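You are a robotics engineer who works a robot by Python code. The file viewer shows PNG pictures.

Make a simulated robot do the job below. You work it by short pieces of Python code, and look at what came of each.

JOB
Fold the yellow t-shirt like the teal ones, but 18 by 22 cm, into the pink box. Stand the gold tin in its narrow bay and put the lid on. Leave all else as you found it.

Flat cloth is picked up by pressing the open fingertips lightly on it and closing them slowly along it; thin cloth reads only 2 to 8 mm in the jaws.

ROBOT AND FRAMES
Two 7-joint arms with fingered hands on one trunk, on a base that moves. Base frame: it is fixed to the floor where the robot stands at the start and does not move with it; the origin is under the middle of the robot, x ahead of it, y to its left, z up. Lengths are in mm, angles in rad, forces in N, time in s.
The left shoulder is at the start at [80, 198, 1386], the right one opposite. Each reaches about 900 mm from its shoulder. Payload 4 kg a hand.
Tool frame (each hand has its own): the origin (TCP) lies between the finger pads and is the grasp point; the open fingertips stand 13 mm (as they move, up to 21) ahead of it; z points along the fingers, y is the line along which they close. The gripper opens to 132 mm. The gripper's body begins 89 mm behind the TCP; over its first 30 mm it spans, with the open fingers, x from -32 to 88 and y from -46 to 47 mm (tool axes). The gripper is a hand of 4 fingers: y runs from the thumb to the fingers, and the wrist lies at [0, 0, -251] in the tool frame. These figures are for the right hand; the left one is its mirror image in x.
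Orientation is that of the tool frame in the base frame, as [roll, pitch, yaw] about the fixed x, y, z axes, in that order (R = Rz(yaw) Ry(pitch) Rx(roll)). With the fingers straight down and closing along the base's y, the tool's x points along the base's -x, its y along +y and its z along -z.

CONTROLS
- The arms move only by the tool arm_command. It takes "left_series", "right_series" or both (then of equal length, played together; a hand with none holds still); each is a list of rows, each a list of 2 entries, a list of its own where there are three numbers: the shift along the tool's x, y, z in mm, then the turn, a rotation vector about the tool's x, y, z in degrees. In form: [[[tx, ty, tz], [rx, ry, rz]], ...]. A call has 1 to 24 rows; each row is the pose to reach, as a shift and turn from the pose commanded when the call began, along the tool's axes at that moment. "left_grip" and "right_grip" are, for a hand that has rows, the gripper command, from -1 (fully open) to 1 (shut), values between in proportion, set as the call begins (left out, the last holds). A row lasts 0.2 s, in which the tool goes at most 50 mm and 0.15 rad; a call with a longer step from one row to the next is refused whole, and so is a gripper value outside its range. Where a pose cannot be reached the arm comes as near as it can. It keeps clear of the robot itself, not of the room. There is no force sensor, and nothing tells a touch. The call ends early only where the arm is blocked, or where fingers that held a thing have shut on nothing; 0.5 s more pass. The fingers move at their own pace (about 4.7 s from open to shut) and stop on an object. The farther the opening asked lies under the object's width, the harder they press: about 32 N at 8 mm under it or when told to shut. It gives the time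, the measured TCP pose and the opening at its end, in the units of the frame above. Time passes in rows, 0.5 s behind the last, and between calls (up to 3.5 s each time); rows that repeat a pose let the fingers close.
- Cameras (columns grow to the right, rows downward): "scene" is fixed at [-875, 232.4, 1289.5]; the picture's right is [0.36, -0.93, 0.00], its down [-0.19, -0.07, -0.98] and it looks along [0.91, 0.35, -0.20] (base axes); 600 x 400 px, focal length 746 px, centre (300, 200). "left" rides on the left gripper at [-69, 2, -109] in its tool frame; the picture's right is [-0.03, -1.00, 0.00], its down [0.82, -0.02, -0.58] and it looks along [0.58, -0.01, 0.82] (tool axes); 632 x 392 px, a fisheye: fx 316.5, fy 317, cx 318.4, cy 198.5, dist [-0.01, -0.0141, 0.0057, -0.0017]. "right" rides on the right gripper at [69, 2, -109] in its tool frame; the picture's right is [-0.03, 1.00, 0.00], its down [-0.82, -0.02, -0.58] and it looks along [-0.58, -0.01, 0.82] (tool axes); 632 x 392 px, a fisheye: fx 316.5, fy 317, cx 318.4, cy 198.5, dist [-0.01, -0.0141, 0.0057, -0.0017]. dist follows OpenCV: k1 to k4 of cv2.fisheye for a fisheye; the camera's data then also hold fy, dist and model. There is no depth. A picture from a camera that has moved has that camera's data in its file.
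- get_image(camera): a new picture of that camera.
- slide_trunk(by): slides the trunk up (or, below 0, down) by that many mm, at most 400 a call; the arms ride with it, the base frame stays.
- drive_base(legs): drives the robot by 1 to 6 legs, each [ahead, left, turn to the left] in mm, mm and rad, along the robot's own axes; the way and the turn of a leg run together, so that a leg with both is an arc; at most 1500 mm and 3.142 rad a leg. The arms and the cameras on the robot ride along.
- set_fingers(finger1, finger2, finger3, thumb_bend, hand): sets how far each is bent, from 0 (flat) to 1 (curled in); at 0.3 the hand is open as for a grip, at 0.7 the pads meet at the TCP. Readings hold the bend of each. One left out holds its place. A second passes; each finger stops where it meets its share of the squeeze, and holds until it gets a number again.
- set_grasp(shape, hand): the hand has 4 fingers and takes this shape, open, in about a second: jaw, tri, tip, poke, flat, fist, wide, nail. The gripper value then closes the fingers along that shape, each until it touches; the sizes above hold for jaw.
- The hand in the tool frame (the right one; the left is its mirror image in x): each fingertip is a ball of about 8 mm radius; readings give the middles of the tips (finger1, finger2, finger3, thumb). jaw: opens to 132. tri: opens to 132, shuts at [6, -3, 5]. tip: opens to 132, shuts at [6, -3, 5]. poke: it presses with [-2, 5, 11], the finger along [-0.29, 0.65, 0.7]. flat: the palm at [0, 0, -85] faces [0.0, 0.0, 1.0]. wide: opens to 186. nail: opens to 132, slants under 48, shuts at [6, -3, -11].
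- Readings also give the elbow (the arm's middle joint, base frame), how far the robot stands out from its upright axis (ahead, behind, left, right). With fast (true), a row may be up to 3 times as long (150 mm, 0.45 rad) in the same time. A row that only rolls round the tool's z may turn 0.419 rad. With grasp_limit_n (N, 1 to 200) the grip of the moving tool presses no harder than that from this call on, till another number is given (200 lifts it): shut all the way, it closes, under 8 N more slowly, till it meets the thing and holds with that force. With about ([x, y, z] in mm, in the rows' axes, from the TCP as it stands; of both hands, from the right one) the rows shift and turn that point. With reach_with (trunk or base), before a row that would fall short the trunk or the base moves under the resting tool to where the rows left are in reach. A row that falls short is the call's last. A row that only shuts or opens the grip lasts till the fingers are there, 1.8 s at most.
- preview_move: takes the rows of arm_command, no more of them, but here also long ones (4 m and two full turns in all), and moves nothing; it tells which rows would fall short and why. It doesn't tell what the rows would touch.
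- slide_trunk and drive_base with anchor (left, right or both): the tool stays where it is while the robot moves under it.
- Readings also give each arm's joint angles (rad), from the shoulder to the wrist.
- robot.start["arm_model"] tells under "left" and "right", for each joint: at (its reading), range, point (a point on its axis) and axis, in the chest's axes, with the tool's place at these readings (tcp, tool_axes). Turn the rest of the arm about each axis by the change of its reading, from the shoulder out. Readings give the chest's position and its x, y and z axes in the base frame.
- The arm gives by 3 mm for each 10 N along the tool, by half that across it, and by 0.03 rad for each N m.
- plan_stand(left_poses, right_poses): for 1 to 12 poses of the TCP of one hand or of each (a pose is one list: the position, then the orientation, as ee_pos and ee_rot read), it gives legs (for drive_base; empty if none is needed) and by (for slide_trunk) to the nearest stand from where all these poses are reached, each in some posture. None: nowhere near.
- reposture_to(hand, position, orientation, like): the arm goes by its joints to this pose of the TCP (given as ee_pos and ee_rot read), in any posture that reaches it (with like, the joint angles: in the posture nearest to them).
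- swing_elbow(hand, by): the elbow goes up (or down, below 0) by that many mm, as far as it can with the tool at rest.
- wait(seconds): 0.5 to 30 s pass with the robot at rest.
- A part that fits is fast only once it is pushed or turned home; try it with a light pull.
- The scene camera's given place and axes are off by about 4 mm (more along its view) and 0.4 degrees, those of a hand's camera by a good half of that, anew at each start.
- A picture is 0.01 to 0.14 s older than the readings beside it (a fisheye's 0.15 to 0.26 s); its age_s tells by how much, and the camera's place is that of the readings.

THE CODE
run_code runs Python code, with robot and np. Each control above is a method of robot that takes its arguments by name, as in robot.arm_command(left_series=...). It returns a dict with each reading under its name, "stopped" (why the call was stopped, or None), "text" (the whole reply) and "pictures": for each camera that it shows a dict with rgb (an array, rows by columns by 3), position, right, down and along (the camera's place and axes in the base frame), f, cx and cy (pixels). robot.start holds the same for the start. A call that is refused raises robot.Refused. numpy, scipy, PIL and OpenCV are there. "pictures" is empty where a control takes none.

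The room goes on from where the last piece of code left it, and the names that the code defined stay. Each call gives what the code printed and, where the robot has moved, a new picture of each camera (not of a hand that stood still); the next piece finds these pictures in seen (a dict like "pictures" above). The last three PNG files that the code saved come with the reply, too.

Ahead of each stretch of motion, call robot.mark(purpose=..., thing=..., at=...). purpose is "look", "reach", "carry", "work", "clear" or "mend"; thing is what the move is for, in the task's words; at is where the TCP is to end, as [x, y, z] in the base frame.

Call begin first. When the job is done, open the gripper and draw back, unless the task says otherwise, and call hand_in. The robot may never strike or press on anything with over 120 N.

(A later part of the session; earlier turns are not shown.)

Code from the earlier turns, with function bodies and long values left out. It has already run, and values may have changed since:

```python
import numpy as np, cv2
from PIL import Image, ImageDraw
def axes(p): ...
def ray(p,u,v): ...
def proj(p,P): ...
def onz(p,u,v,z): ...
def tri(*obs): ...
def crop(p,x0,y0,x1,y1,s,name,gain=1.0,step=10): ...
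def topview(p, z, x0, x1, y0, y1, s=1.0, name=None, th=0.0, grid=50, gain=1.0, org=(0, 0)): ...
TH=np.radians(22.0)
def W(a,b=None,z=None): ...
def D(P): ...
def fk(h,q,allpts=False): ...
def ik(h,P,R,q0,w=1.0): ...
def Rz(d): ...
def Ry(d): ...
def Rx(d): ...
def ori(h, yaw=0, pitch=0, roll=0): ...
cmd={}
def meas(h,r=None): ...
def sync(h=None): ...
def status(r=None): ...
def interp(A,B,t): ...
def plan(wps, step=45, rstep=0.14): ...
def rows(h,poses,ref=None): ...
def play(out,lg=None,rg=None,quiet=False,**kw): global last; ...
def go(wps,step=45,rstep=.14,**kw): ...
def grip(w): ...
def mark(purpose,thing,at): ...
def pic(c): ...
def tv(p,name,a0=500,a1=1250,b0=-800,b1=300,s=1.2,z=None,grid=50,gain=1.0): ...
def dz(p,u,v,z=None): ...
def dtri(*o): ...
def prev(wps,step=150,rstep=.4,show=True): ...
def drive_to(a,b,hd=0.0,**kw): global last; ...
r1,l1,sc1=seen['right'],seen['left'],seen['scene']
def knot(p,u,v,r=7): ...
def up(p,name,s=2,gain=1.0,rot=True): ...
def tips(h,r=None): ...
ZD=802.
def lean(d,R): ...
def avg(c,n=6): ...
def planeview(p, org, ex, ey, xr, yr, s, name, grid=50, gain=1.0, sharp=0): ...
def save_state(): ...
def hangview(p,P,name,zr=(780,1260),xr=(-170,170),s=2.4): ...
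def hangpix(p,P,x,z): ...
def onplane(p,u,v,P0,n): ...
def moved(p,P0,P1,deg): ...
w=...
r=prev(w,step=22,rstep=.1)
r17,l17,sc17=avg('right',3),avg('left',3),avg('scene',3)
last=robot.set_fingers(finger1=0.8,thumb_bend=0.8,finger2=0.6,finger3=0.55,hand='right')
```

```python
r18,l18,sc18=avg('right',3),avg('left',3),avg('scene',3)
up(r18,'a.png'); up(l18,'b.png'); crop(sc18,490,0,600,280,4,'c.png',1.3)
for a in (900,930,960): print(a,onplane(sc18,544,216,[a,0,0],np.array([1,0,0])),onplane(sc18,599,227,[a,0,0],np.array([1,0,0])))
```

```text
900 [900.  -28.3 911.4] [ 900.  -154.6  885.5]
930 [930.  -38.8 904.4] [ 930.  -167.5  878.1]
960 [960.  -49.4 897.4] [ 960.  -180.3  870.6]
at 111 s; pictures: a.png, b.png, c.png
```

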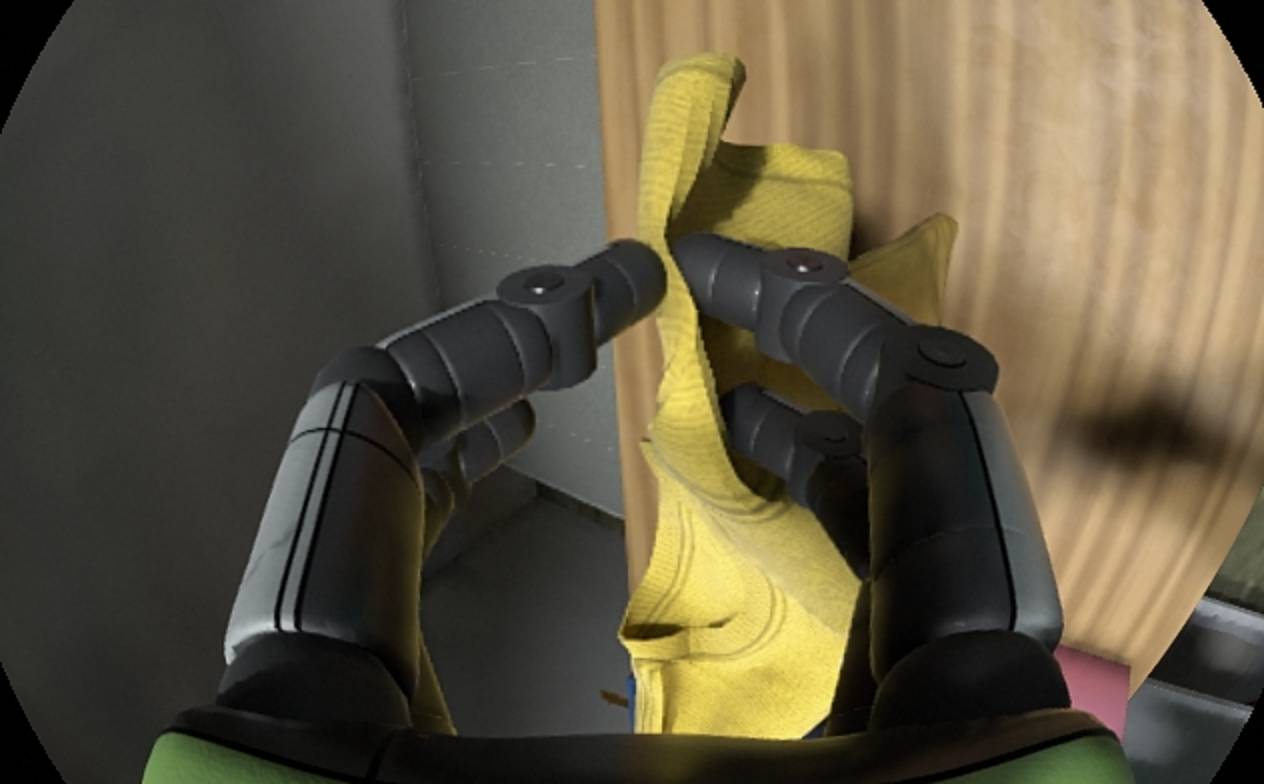

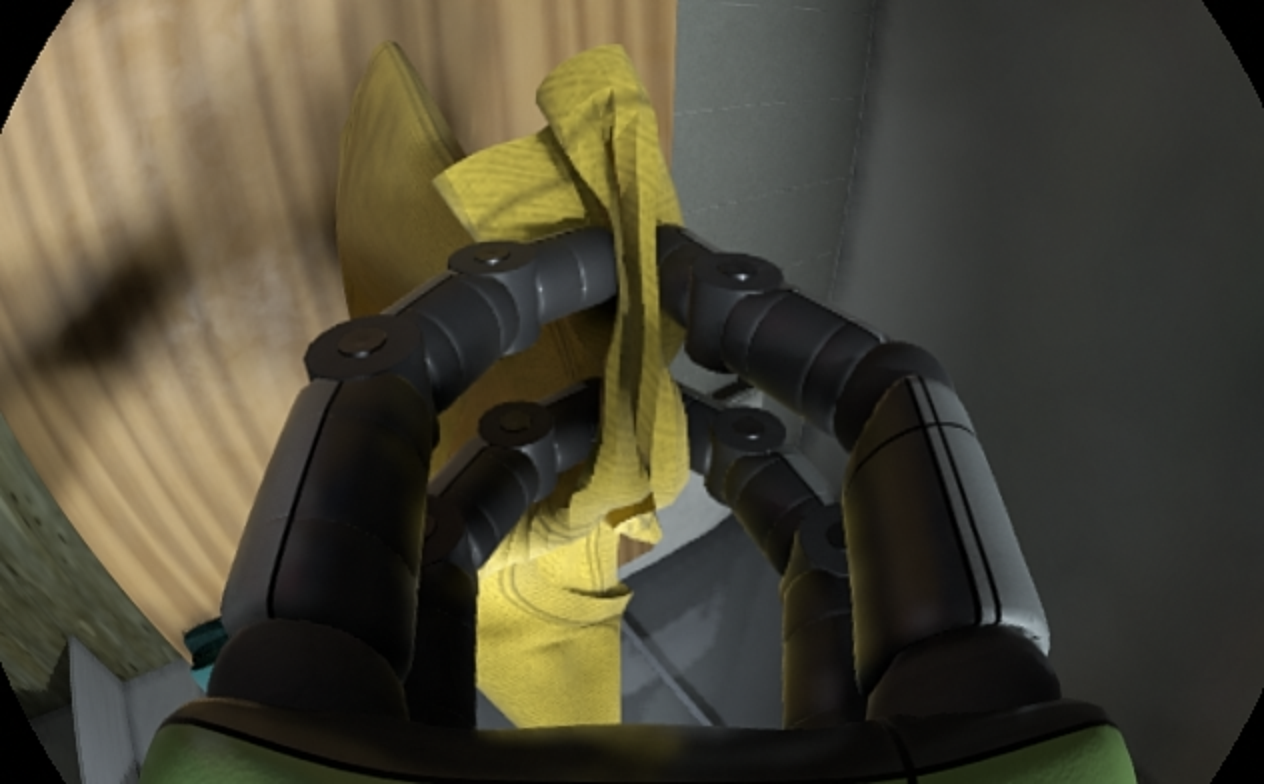

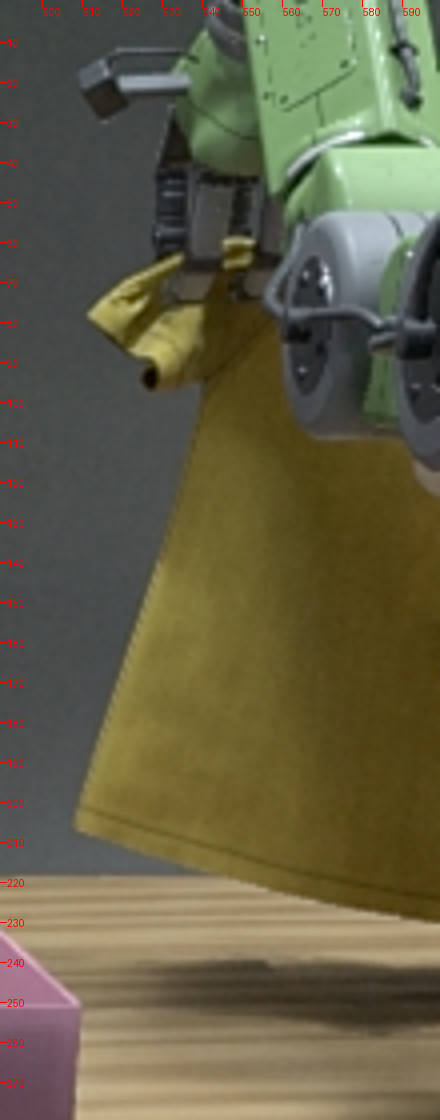

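```python
print('left hem',dtri((sc18,508.7,206.3),(l18,195,21)))
for z in (850,870,890): print(z,dz(r18,474,108,z))
print('collar',dtri((r18,311,319),(l18,314,297)))
print(tips('left'),tips('right'))
```

```text
left hem (array([953.2,  36. , 922.3]), [0.5, 0.5])
850 [ 909.6 -268.3  850. ]
870 [ 907.  -272.5  870. ]
890 [ 904.5 -276.7  890. ]
collar (array([ 949.2, -159.4, 1189.4]), [5.7, 5.7])
[[ 915.2    9.7 1213.6]
 [ 915.3  -26.7 1215.2]
 [ 927.4  -26.7 1224.2]
 [ 928.7   10.5 1222.8]] [[ 911.3 -326.  1216.7]
 [ 903.2 -289.9 1206.9]
 [ 950.3 -291.3 1240.5]
 [ 920.5 -325.6 1226.9]]
at 111 s; pictures: none, as the robot has not moved
```

```python
a0=1040; Lr,Ll=354,302
def lay(s,ln,extra=0):
    zl=max(ZD+Ll-s,ZD+26); zr=max(ZD+Lr-s,ZD+30)
    al=a0-min(s,Ll)-0.11*s; ar=a0-min(s,Lr)-0.11*s
    return dict(left=([al,-2,zl+extra],lean(ln,ori('left',-90,0))),right=([ar,-313,zr+extra],lean(ln,ori('right',90,-3))))
w=[dict(lay(0,44,35),step=22),dict(lay(40,42,0),step=14),dict(lay(150,38,0),step=22),dict(lay(260,34,4),step=22),dict(lay(302,32),step=16),dict(lay(354,32),step=14)]
for x in w: print(np.array(x['left'][0]),np.array(x['right'][0]))
r=prev([{k:v for k,v in x.items() if k!='step'} for x in w],step=45,rstep=.1)
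```

```text
[1040.   -2. 1139.] [1040. -313. 1191.]
[ 995.6   -2.  1064. ] [ 995.6 -313.  1116. ]
[873.5  -2.  954. ] [ 873.5 -313.  1006. ]
[751.4  -2.  848. ] [ 751.4 -313.   900. ]
[704.8  -2.  828. ] [ 704.8 -313.   854. ]
[699.1  -2.  828. ] [ 647.1 -313.   832. ]
18 rows: every row is in reach
at 113 s; pictures: scene
```

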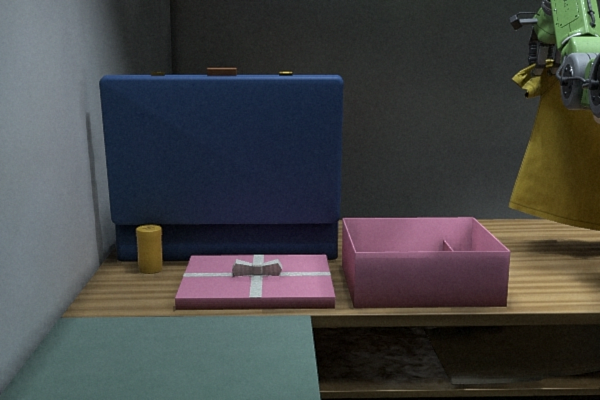

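```python
mark('work','yellow t-shirt',[874,-313,1006])
go(w[:3],rstep=.1); print(last['right_fingertips'])
```

```text
left [873.2  -2.2 953.9] ypr [-90.2  -0.2  38.2] w 0.0 jaw q [-0.12, -0.03, 0.53, 1.44, 0.37, -1.5, -2.6] elb [ 418.5   29.4 1078. ] cmd err [-0.3 -0.2 -0.1]
right [ 873.2 -312.7 1006.8] ypr [ 88.1  -2.1 -38.2] w 0.2 fingers q [-0.12, 0.1, 0.37, 1.66, 2.46, 1.77, -0.43] elb [ 439.7 -337.3 1076. ] cmd err [-0.3  0.3  0.8]
base [ 237.  -153.7] 0.5 chest z 1376.4 t 117.5 stopped None
[[17.7, 11.6, 4.5], [-18.5, 23.9, 4.8], [-17.2, -33.9, 4.7], [17.5, -1.8, 1.5]]
at 118 s; pictures: scene, right, left
```

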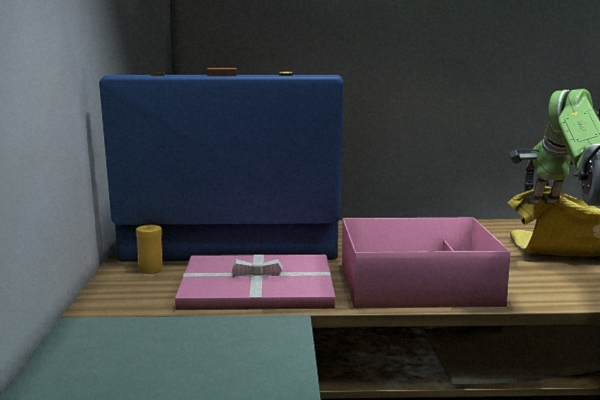

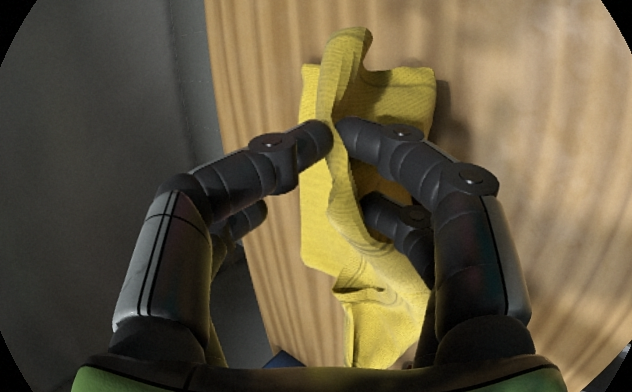

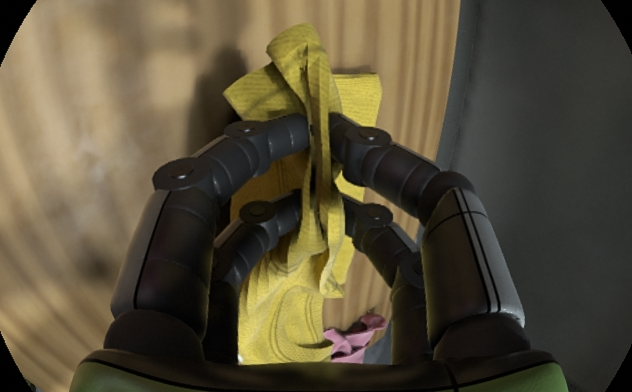

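```python
r19,l19=seen['right'],seen['left']
print('hem R',dz(r19,303,65),dz(l19,343,297),' hem L',dz(l19,380,75),dz(r19,302,265))
mark('work','yellow t-shirt',[647,-313,832])
go(w[3:],rstep=.1); print(last['right_fingertips'])
r20,l20=pic('right'),pic('left')
up(r20,'a.png');up(l20,'b.png')
```

```text
hem R [1056.2 -321.   802. ] [1057.  -388.4  802. ]  hem L [1081.9  -11.7  802. ] [1082.5   16.9  802. ]
left [698.6  -2.  827.7] ypr [-90.   -0.1  32.1] w 0.0 jaw q [-0.18, -0.48, 0.43, 1.68, 0.25, -1.27, -2.59] elb [ 262.    50.5 1058. ] cmd err [-0.4  0.  -0.3]
right [ 647.4 -312.8  832. ] ypr [ 88.3  -2.5 -32.1] w 0.2 fingers q [-0.26, -0.5, 0.17, 1.98, 2.56, 1.32, -0.04] elb [ 217.1 -381.1 1059. ] cmd err [0.3 0.2 0. ]
base [ 237.  -153.7] 0.5 chest z 1376.4 t 122.2 stopped None
[[17.7, 11.6, 4.5], [-18.5, 23.9, 4.8], [-17.2, -33.9, 4.7], [17.5, -1.8, 1.5]]
at 122 s; pictures: scene, right, left, a.png, b.png
```

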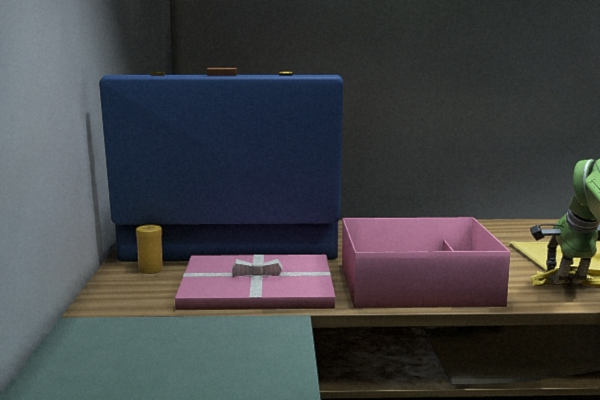

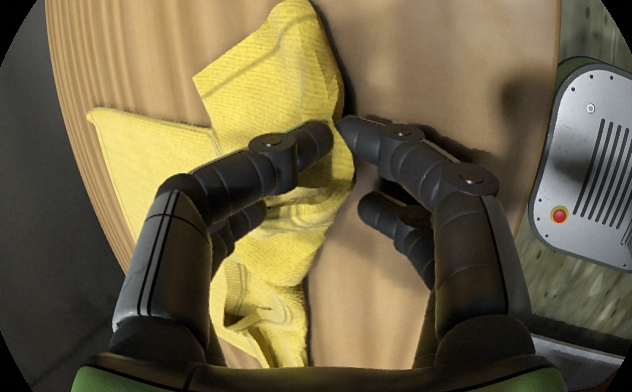

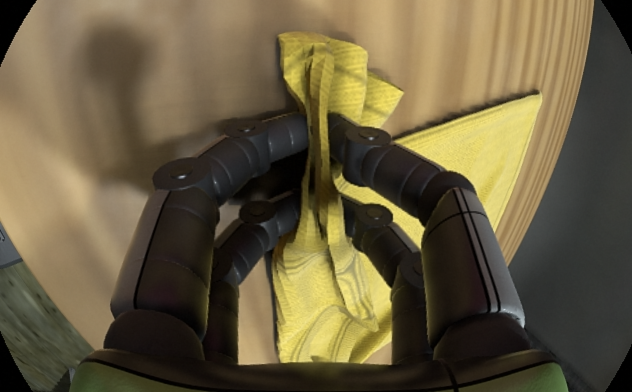

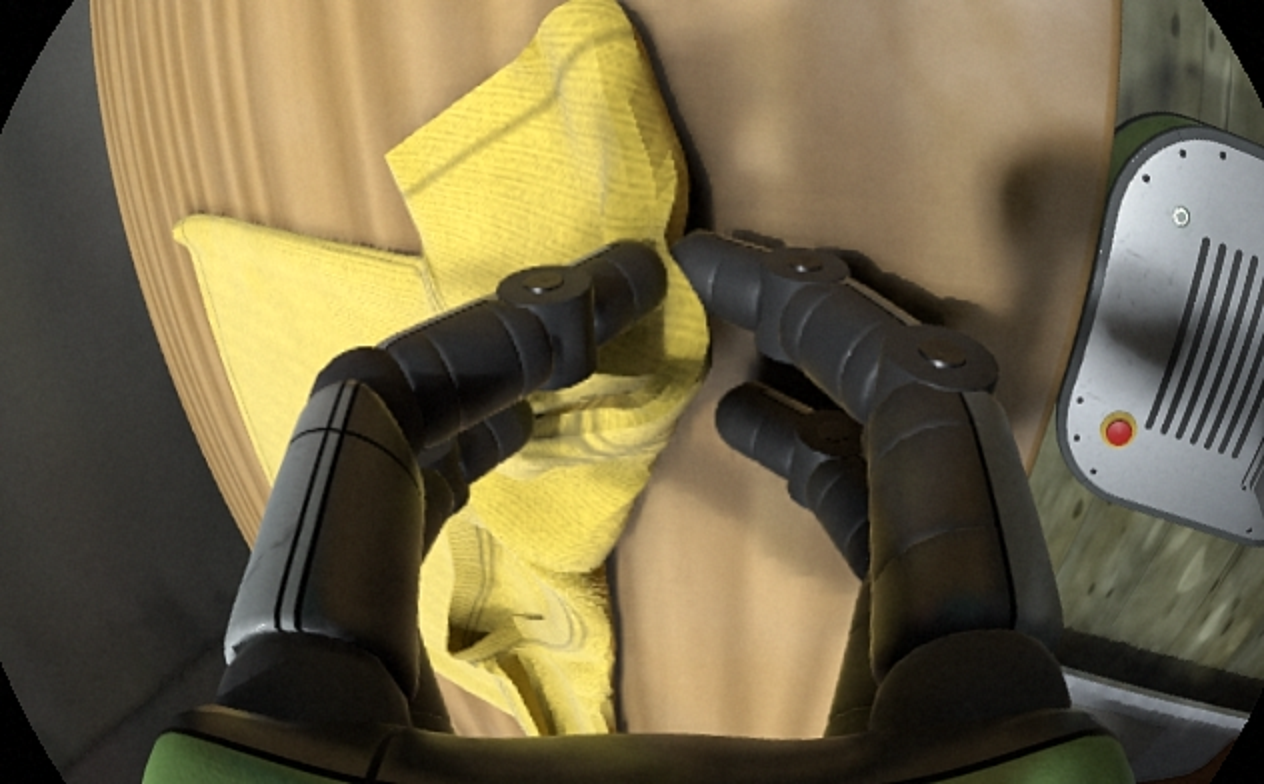

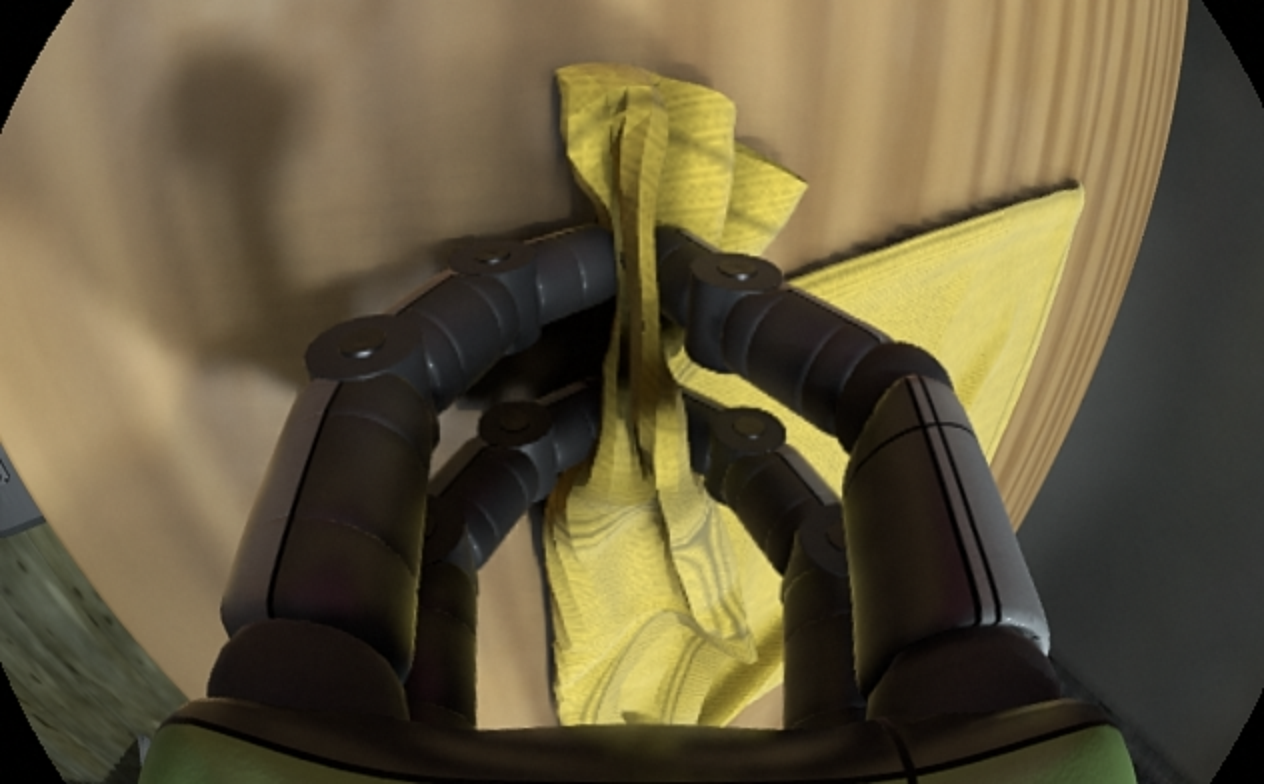

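```python
print('hem R',dz(r20,88,113),' hem L',dz(l20,541,92))
print('fold',dz(r20,305,330,812),dz(l20,277,330,812))
print('collar',dtri((r20,225,326),(l20,374,329)))
tv(r20,'a.png',560,1100,-480,120,1.5); tv(l20,'b.png',560,1100,-480,120,1.5)
```

```text
hem R [1032.8 -305.2  802. ]  hem L [1011.1   10.9  802. ]
fold [ 676.6 -161.4  812. ] [ 678.3 -120.3  812. ]
collar (array([ 746.5, -142.3,  838.3]), [1.0, 1.0])
at 122 s; pictures: a.png, b.png
```

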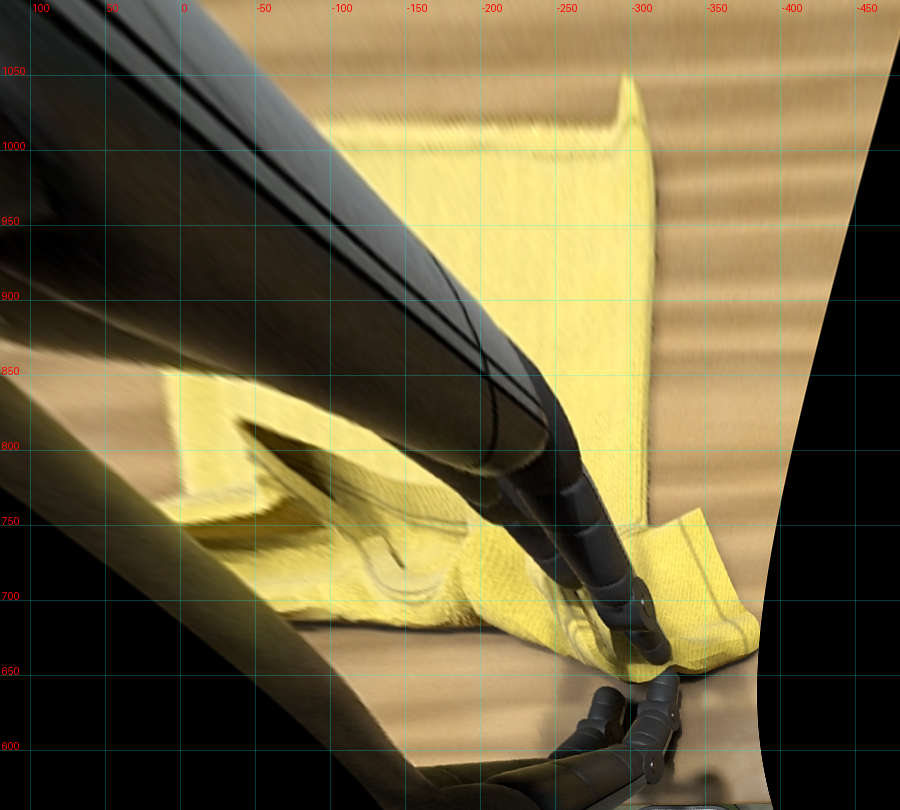

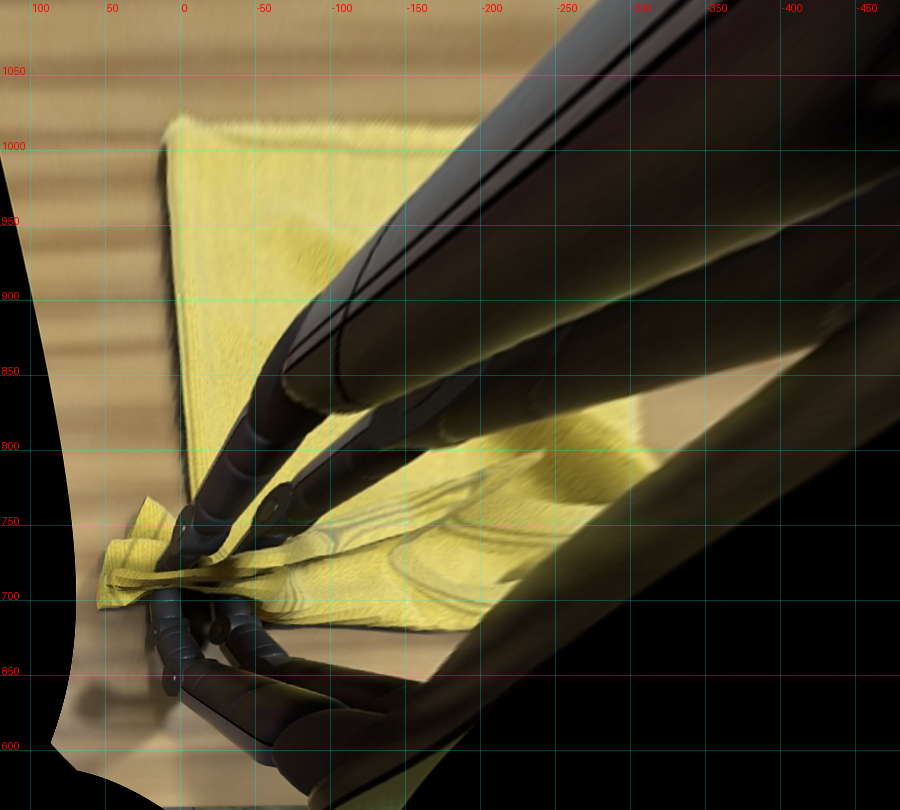

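```python
mark('clear','yellow t-shirt',[700,-280,1010])
pl,pr=cmd['left'][0],cmd['right'][0]
w=[dict(left=(pl+[-3,0,12],lean(24,ori('left',-90,0))),right=(pr+[-3,0,10],lean(24,ori('right',90,0))),n=5),
   dict(left=(pl+[-10,0,70],lean(15,ori('left',-85,0))),right=(pr+[-5,0,70],lean(15,ori('right',85,0))),step=22),
   dict(left=([700,-20,1010],ori('left',-12,3)),right=([700,-270,1010],ori('right',10,3)),step=35,rstep=.14)]
r=prev(w,step=35,rstep=.14)
if 'every row' in r['text']:
    go(w,lg=grip(125),rg=grip(125))
    r21,l21=avg('right',3),avg('left',3)
    tv(r21,'a.png',560,1100,-480,160,2,z=808); tv(l21,'b.png',560,1100,-480,160,2,z=808)
```

```text
18 rows: every row is in reach
left [ 700.1  -20.7 1009.8] ypr [-11.9   3.1   0. ] w 124.7 jaw q [-0.17, -0.41, 1.34, 1.12, 1.1, -2.64, -0.52] elb [ 400.3   27.  1154. ] cmd err [ 0.1 -0.7 -0.2]
right [ 700.3 -269.5 1010.3] ypr [9.9 3.1 0.2] w 125.0 jaw q [-0.21, -0.3, 1.14, 1.29, 1.83, 2.88, 0.3] elb [ 412.4 -332.7 1134. ] cmd err [0.3 0.5 0.3]
base [ 237.  -153.7] 0.5 chest z 1379.9 t 126.4 stopped None
at 126 s; pictures: scene, right, left, a.png, b.png
```

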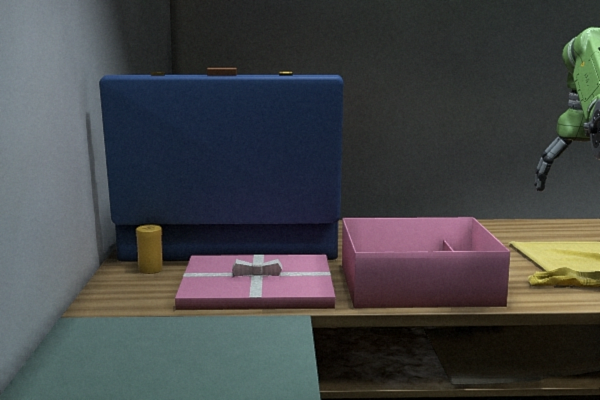

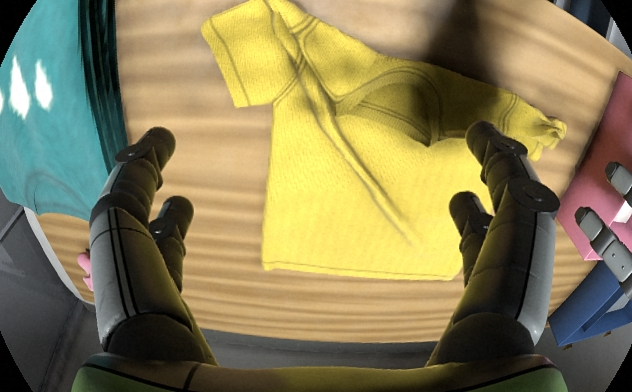

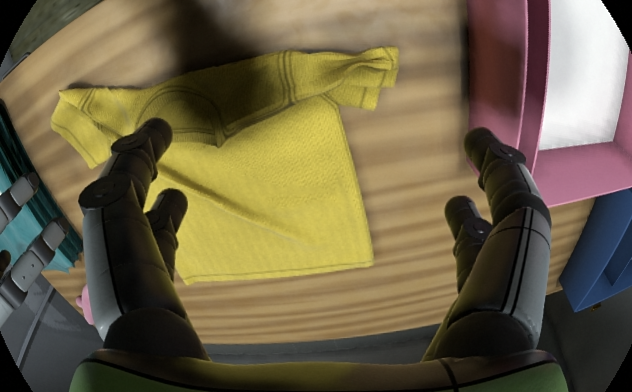

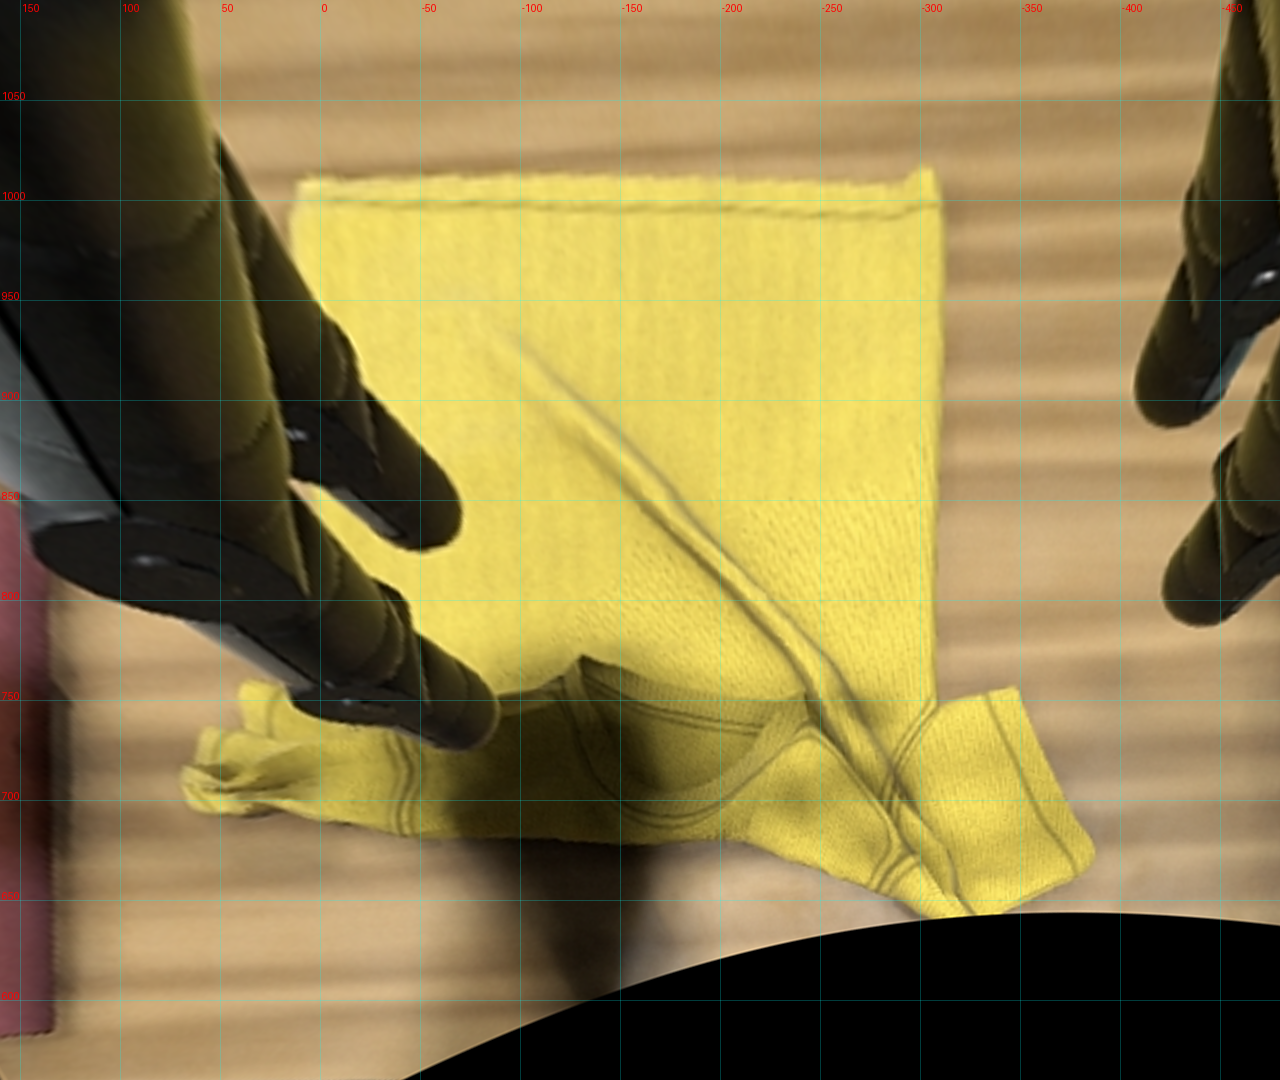

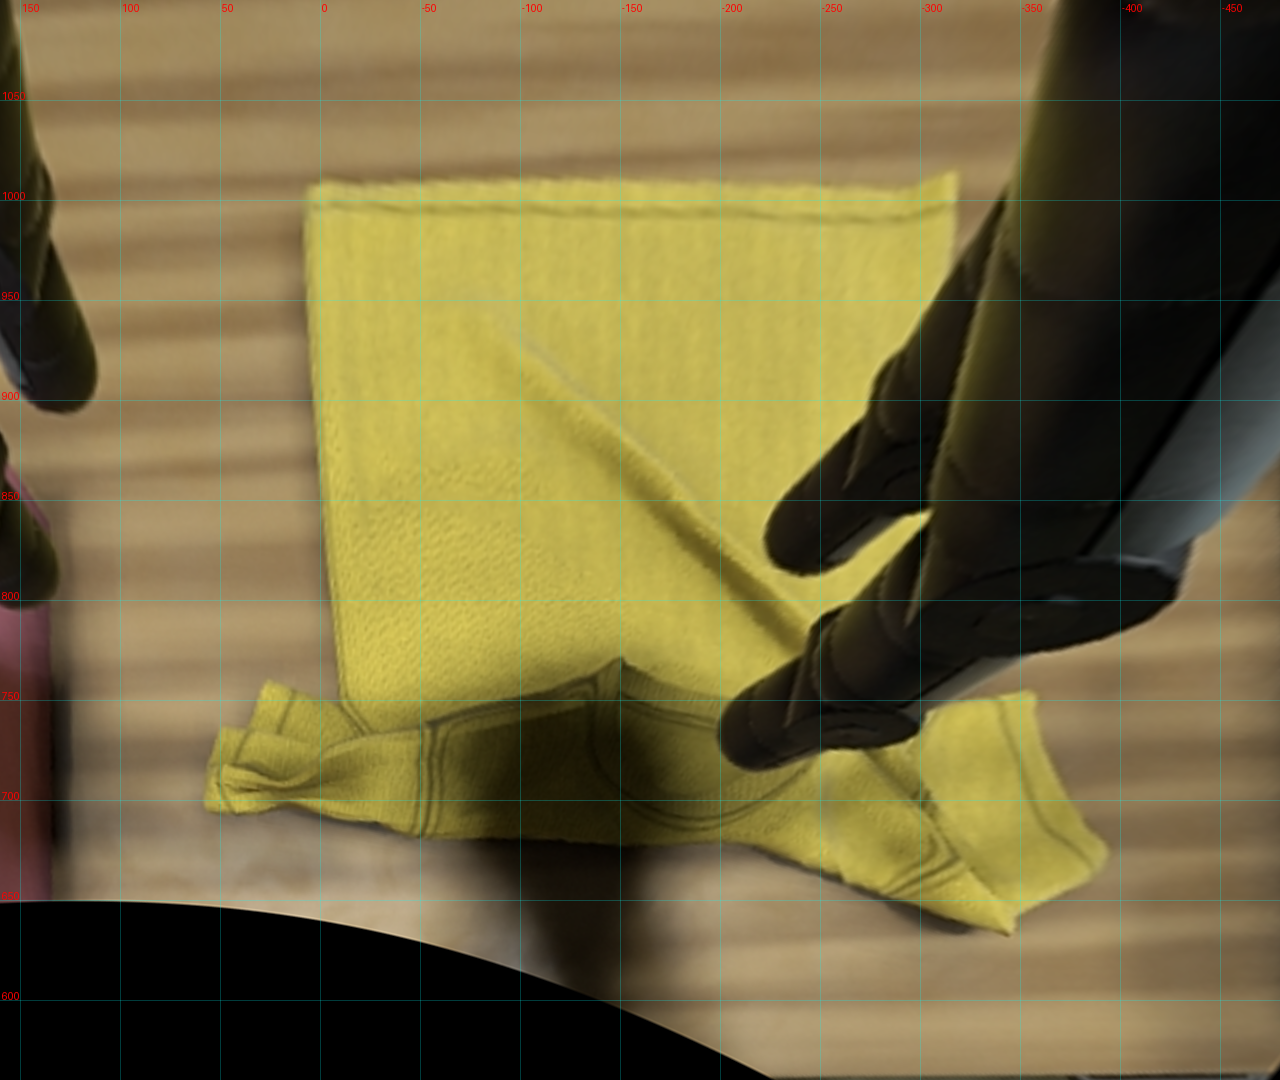

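```python
crop(r21,260,20,480,190,6,'a.png',1.2); crop(l21,100,30,320,190,6,'b.png',1.3)
for nm,a,b in [('hemR',(263.5,268),(185,283)),('sleeveR under',(235,106),(92,168)),('sleeveR tip',(201,29),(51,126)),('collar tip',(427.5,147),(219,147.5))]:
    print(nm,dtri((r21,*a),(l21,*b)))
```

```text
hemR (array([ 995.2, -306.4,  820.1]), [0.9, 0.9])
sleeveR under (array([ 752.5, -346.9,  813.2]), [0.6, 0.6])
sleeveR tip (array([ 671.9, -384.5,  814.6]), [1.1, 1.1])
collar tip (array([ 762.7, -140.4,  827.8]), [0.5, 0.5])
at 126 s; pictures: a.png, b.png
```

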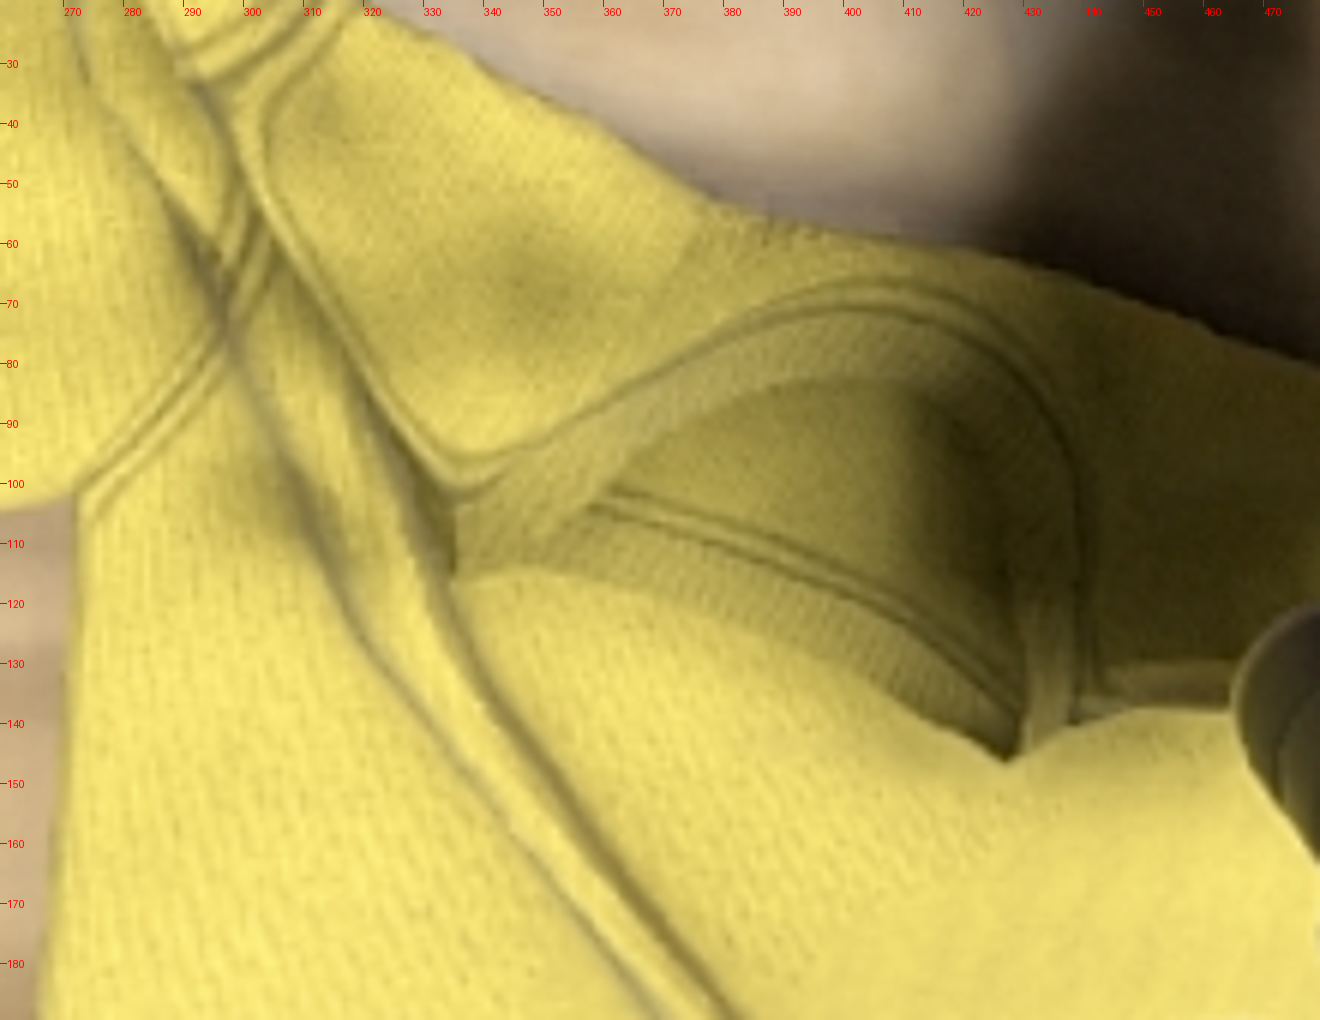

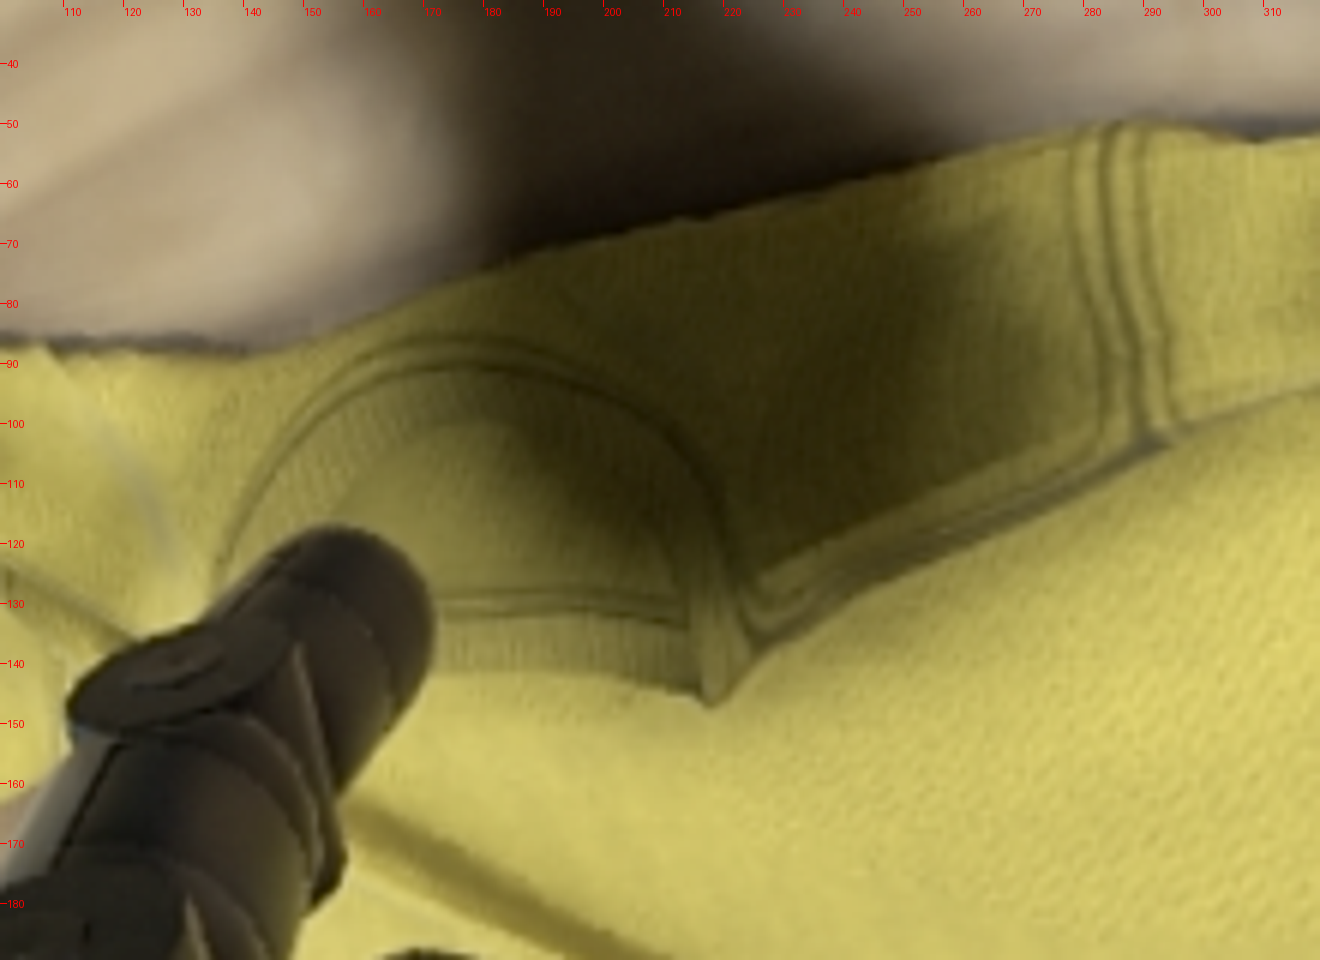

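```python
from scipy import ndimage as ndi
PICS={k:v for k,v in globals().items() if isinstance(v,dict) and 'rgb' in v and k[0] in 'rl' and k[1:].isdigit()}
print(sorted(PICS))
def bil(img,uv): return np.stack([ndi.map_coordinates(img[...,c],[uv[...,1],uv[...,0]],order=1,mode='nearest') for c in range(img.shape[2])],-1)
edges=[];blobs=[]
for k,p in PICS.items():
    img=cv2.GaussianBlur(p['rgb'].astype(np.float32),(0,0),.7)
    for nm,a,sg in(('front',557,1),('far',1258,-1)):
        got=[]
        for b in np.arange(-740,860,25.):
            P=W([[a,b,804],[a,b+5,804],[a+sg*5,b,804]]); uv=proj(p,P)
            if not(8<uv[0,0]<624 and 8<uv[0,1]<350): continue
            if np.hypot(uv[0,0]-318,uv[0,1]-198)>315: continue
            t=uv[1]-uv[0]; t/=np.linalg.norm(t); n=np.array([-t[1],t[0]]); n*=np.sign(n@(uv[2]-uv[0]))
            s=np.arange(-9,9.01,.25); pr=np.mean([bil(img,uv[0]+s[:,None]*n+j*t) for j in(-1.5,0,1.5)],0)
            L=pr[:,0]; g=np.gradient(L); i=np.argmax(g[12:-12])+12
            ins=pr[i+8:i+13].mean(0); out=pr[i-12:i-7].mean(0)
            wood=lambda c:(c[0]-c[2])/c.sum()>.09 and c[0]>110 and .68<c[1]/c[0]<.9 and c[2]/c[0]>.38 and c[1]>c[2]+15
            if not wood(ins) or ins[0]-out[0]<45: continue
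            if nm=='far' and (abs(out[0]-out[2])>14 or out.mean()<35): continue
            w=np.clip(g[i-5:i+6]-.4*g[i],0,None); got.append(uv[0]+n*(w@s[i-5:i+6])/w.sum())
        if len(got)>=4: edges+=[(k,nm,u) for u in got]
    raw=topview(p,860,640,800,-740,-520,2,None,TH).astype(np.float32)
    m=(raw.min(2)>150)&(raw[...,0]>.85*raw[...,1]); teal=(raw[...,1]>1.25*raw[...,0]+5)
    lab,n=ndi.label(m); f=[]
    for j in range(1,n+1):
        mm=lab==j
        if 2500<mm.sum()<16000:
            ring=ndi.binary_dilation(mm,iterations=16)&~ndi.binary_dilation(mm,iterations=11)
            if teal[ring].mean()>.85:
                y,x=ndi.center_of_mass(mm); f.append((800-(y+.5)/2,-520-(x+.5)/2))
    for a,b in f:
        j=int(np.argmin(np.abs(np.array([-573,-628,-685])-b))); blobs.append((k,j,proj(p,W([a,b,860])),(round(a),round(b))))
from collections import Counter
print(Counter((k,n) for k,n,_ in edges)); print([(k,j,q) for k,j,_,q in blobs])
```

```text
['l0', 'l1', 'l10', 'l11', 'l12', 'l13', 'l14', 'l17', 'l18', 'l19', 'l2', 'l20', 'l21', 'l3', 'l4', 'l5', 'l6', 'l7', 'l8', 'l9', 'r0', 'r1', 'r10', 'r11', 'r12', 'r13', 'r14', 'r15', 'r16', 'r17', 'r18', 'r19', 'r2', 'r20', 'r21', 'r3', 'r4', 'r5', 'r6', 'r7', 'r8', 'r9']
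Counter({('r1', 'far'): 29, ('r7', 'far'): 29, ('l9', 'far'): 29, ('l7', 'far'): 27, ('l8', 'far'): 27, ('r8', 'far'): 27, ('r0', 'front'): 25, ('r5', 'far'): 25, ('l1', 'far'): 24, ('l6', 'far'): 24, ('r19', 'far'): 24, ('r20', 'far'): 23, ('r18', 'far'): 22, ('r21', 'far'): 22, ('l21', 'far'): 22, ('l20', 'far'): 21, ('r13', 'far'): 17, ('r5', 'front'): 16, ('l10', 'far'): 16, ('r13', 'front'): 16, ('r14', 'front'): 16, ('r15', 'front'): 14, ('r16', 'front'): 14, ('r14', 'far'): 13, ('l19', 'far'): 13, ('l0', 'front'): 12, ('l6', 'front'): 12, ('r6', 'far'): 11, ('l18', 'front'): 11, ('l12', 'far'): 10, ('r17', 'front'): 10, ('l17', 'front'): 10, ('r18', 'front'): 10, ('l2', 'far'): 8, ('l5', 'front'): 8, ('l7', 'front'): 8, ('l5', 'far'): 7, ('l3', 'far'): 6, ('l4', 'far'): 6, ('l8', 'front'): 6, ('l9', 'front'): 6, ('r0', 'far'): 5, ('l3', 'front'): 5, ('r9', 'far'): 4})
[('r1', 1, (717, -625)), ('r1', 2, (717, -684)), ('r1', 0, (716, -573)), ('r9', 1, (725, -625)), ('r9', 2, (724, -685)), ('r9', 0, (722, -573)), ('l10', 1, (720, -612)), ('l10', 2, (719, -674)), ('l10', 0, (718, -565)), ('r10', 1, (725, -624)), ('r10', 2, (724, -684)), ('r10', 0, (722, -572)), ('l11', 2, (723, -668)), ('r11', 1, (725, -624)), ('r11', 2, (724, -684)), ('r11', 0, (722, -572)), ('l12', 2, (723, -668)), ('r12', 1, (726, -624)), ('r12', 2, (724, -684)), ('r12', 0, (722, -572)), ('l13', 1, (722, -616)), ('l13', 2, (721, -676)), ('l13', 0, (719, -566)), ('r21', 1, (717, -620)), ('r21', 0, (716, -570))]
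at 126 s; pictures: none, as the robot has not moved
```

```python
PICS['sc']=sc1
BOXC={'FR':[836,139,915],'NR':[584,137,915],'FL':[838,421,915],'NL':[586,420,915]}
tiles=[]
for nm,P in BOXC.items():
    for k in ('sc','r0','l0','r1','l1','r2','r5','r6','r13','r14','r17','r18','r21','l21'):
        p=PICS[k]; uv=proj(p,W(P)); H,Wd=p['rgb'].shape[:2]
        if 3<uv[0]<Wd-3 and 3<uv[1]<H-20:
            u,v=int(round(uv[0])),int(round(uv[1])); pad=np.pad(p['rgb'],((14,14),(14,14),(0,0)))
            t=pad[v:v+29,u:u+29]; pk=((t[...,0].astype(int)-t[...,1]>20)&(t[...,2].astype(int)>t[...,1])).mean()
            if pk>.08: tiles.append((nm,k,u,v,t))
n=len(tiles); cols=6; im=Image.new('RGB',(cols*240,((n+cols-1)//cols)*250)); d=ImageDraw.Draw(im)
for i,(nm,k,u,v,t) in enumerate(tiles):
    x,y=(i%cols)*240,(i//cols)*250
    im.paste(Image.fromarray((255*(t/255.)**.8).astype(np.uint8)).resize((232,232),Image.BICUBIC),(x,y+14)); d.text((x,y),f'{nm} {k} {u},{v}',fill='white')
    for j in range(-10,11,5):
        for l in range(-10,11,5): d.point((x+116+j*8,y+14+116+l*8),fill='lime'); 
    d.ellipse([x+114,y+128,x+118,y+132],outline='lime')
im.save('a.png')
```

```text
at 126 s; pictures: a.png
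```

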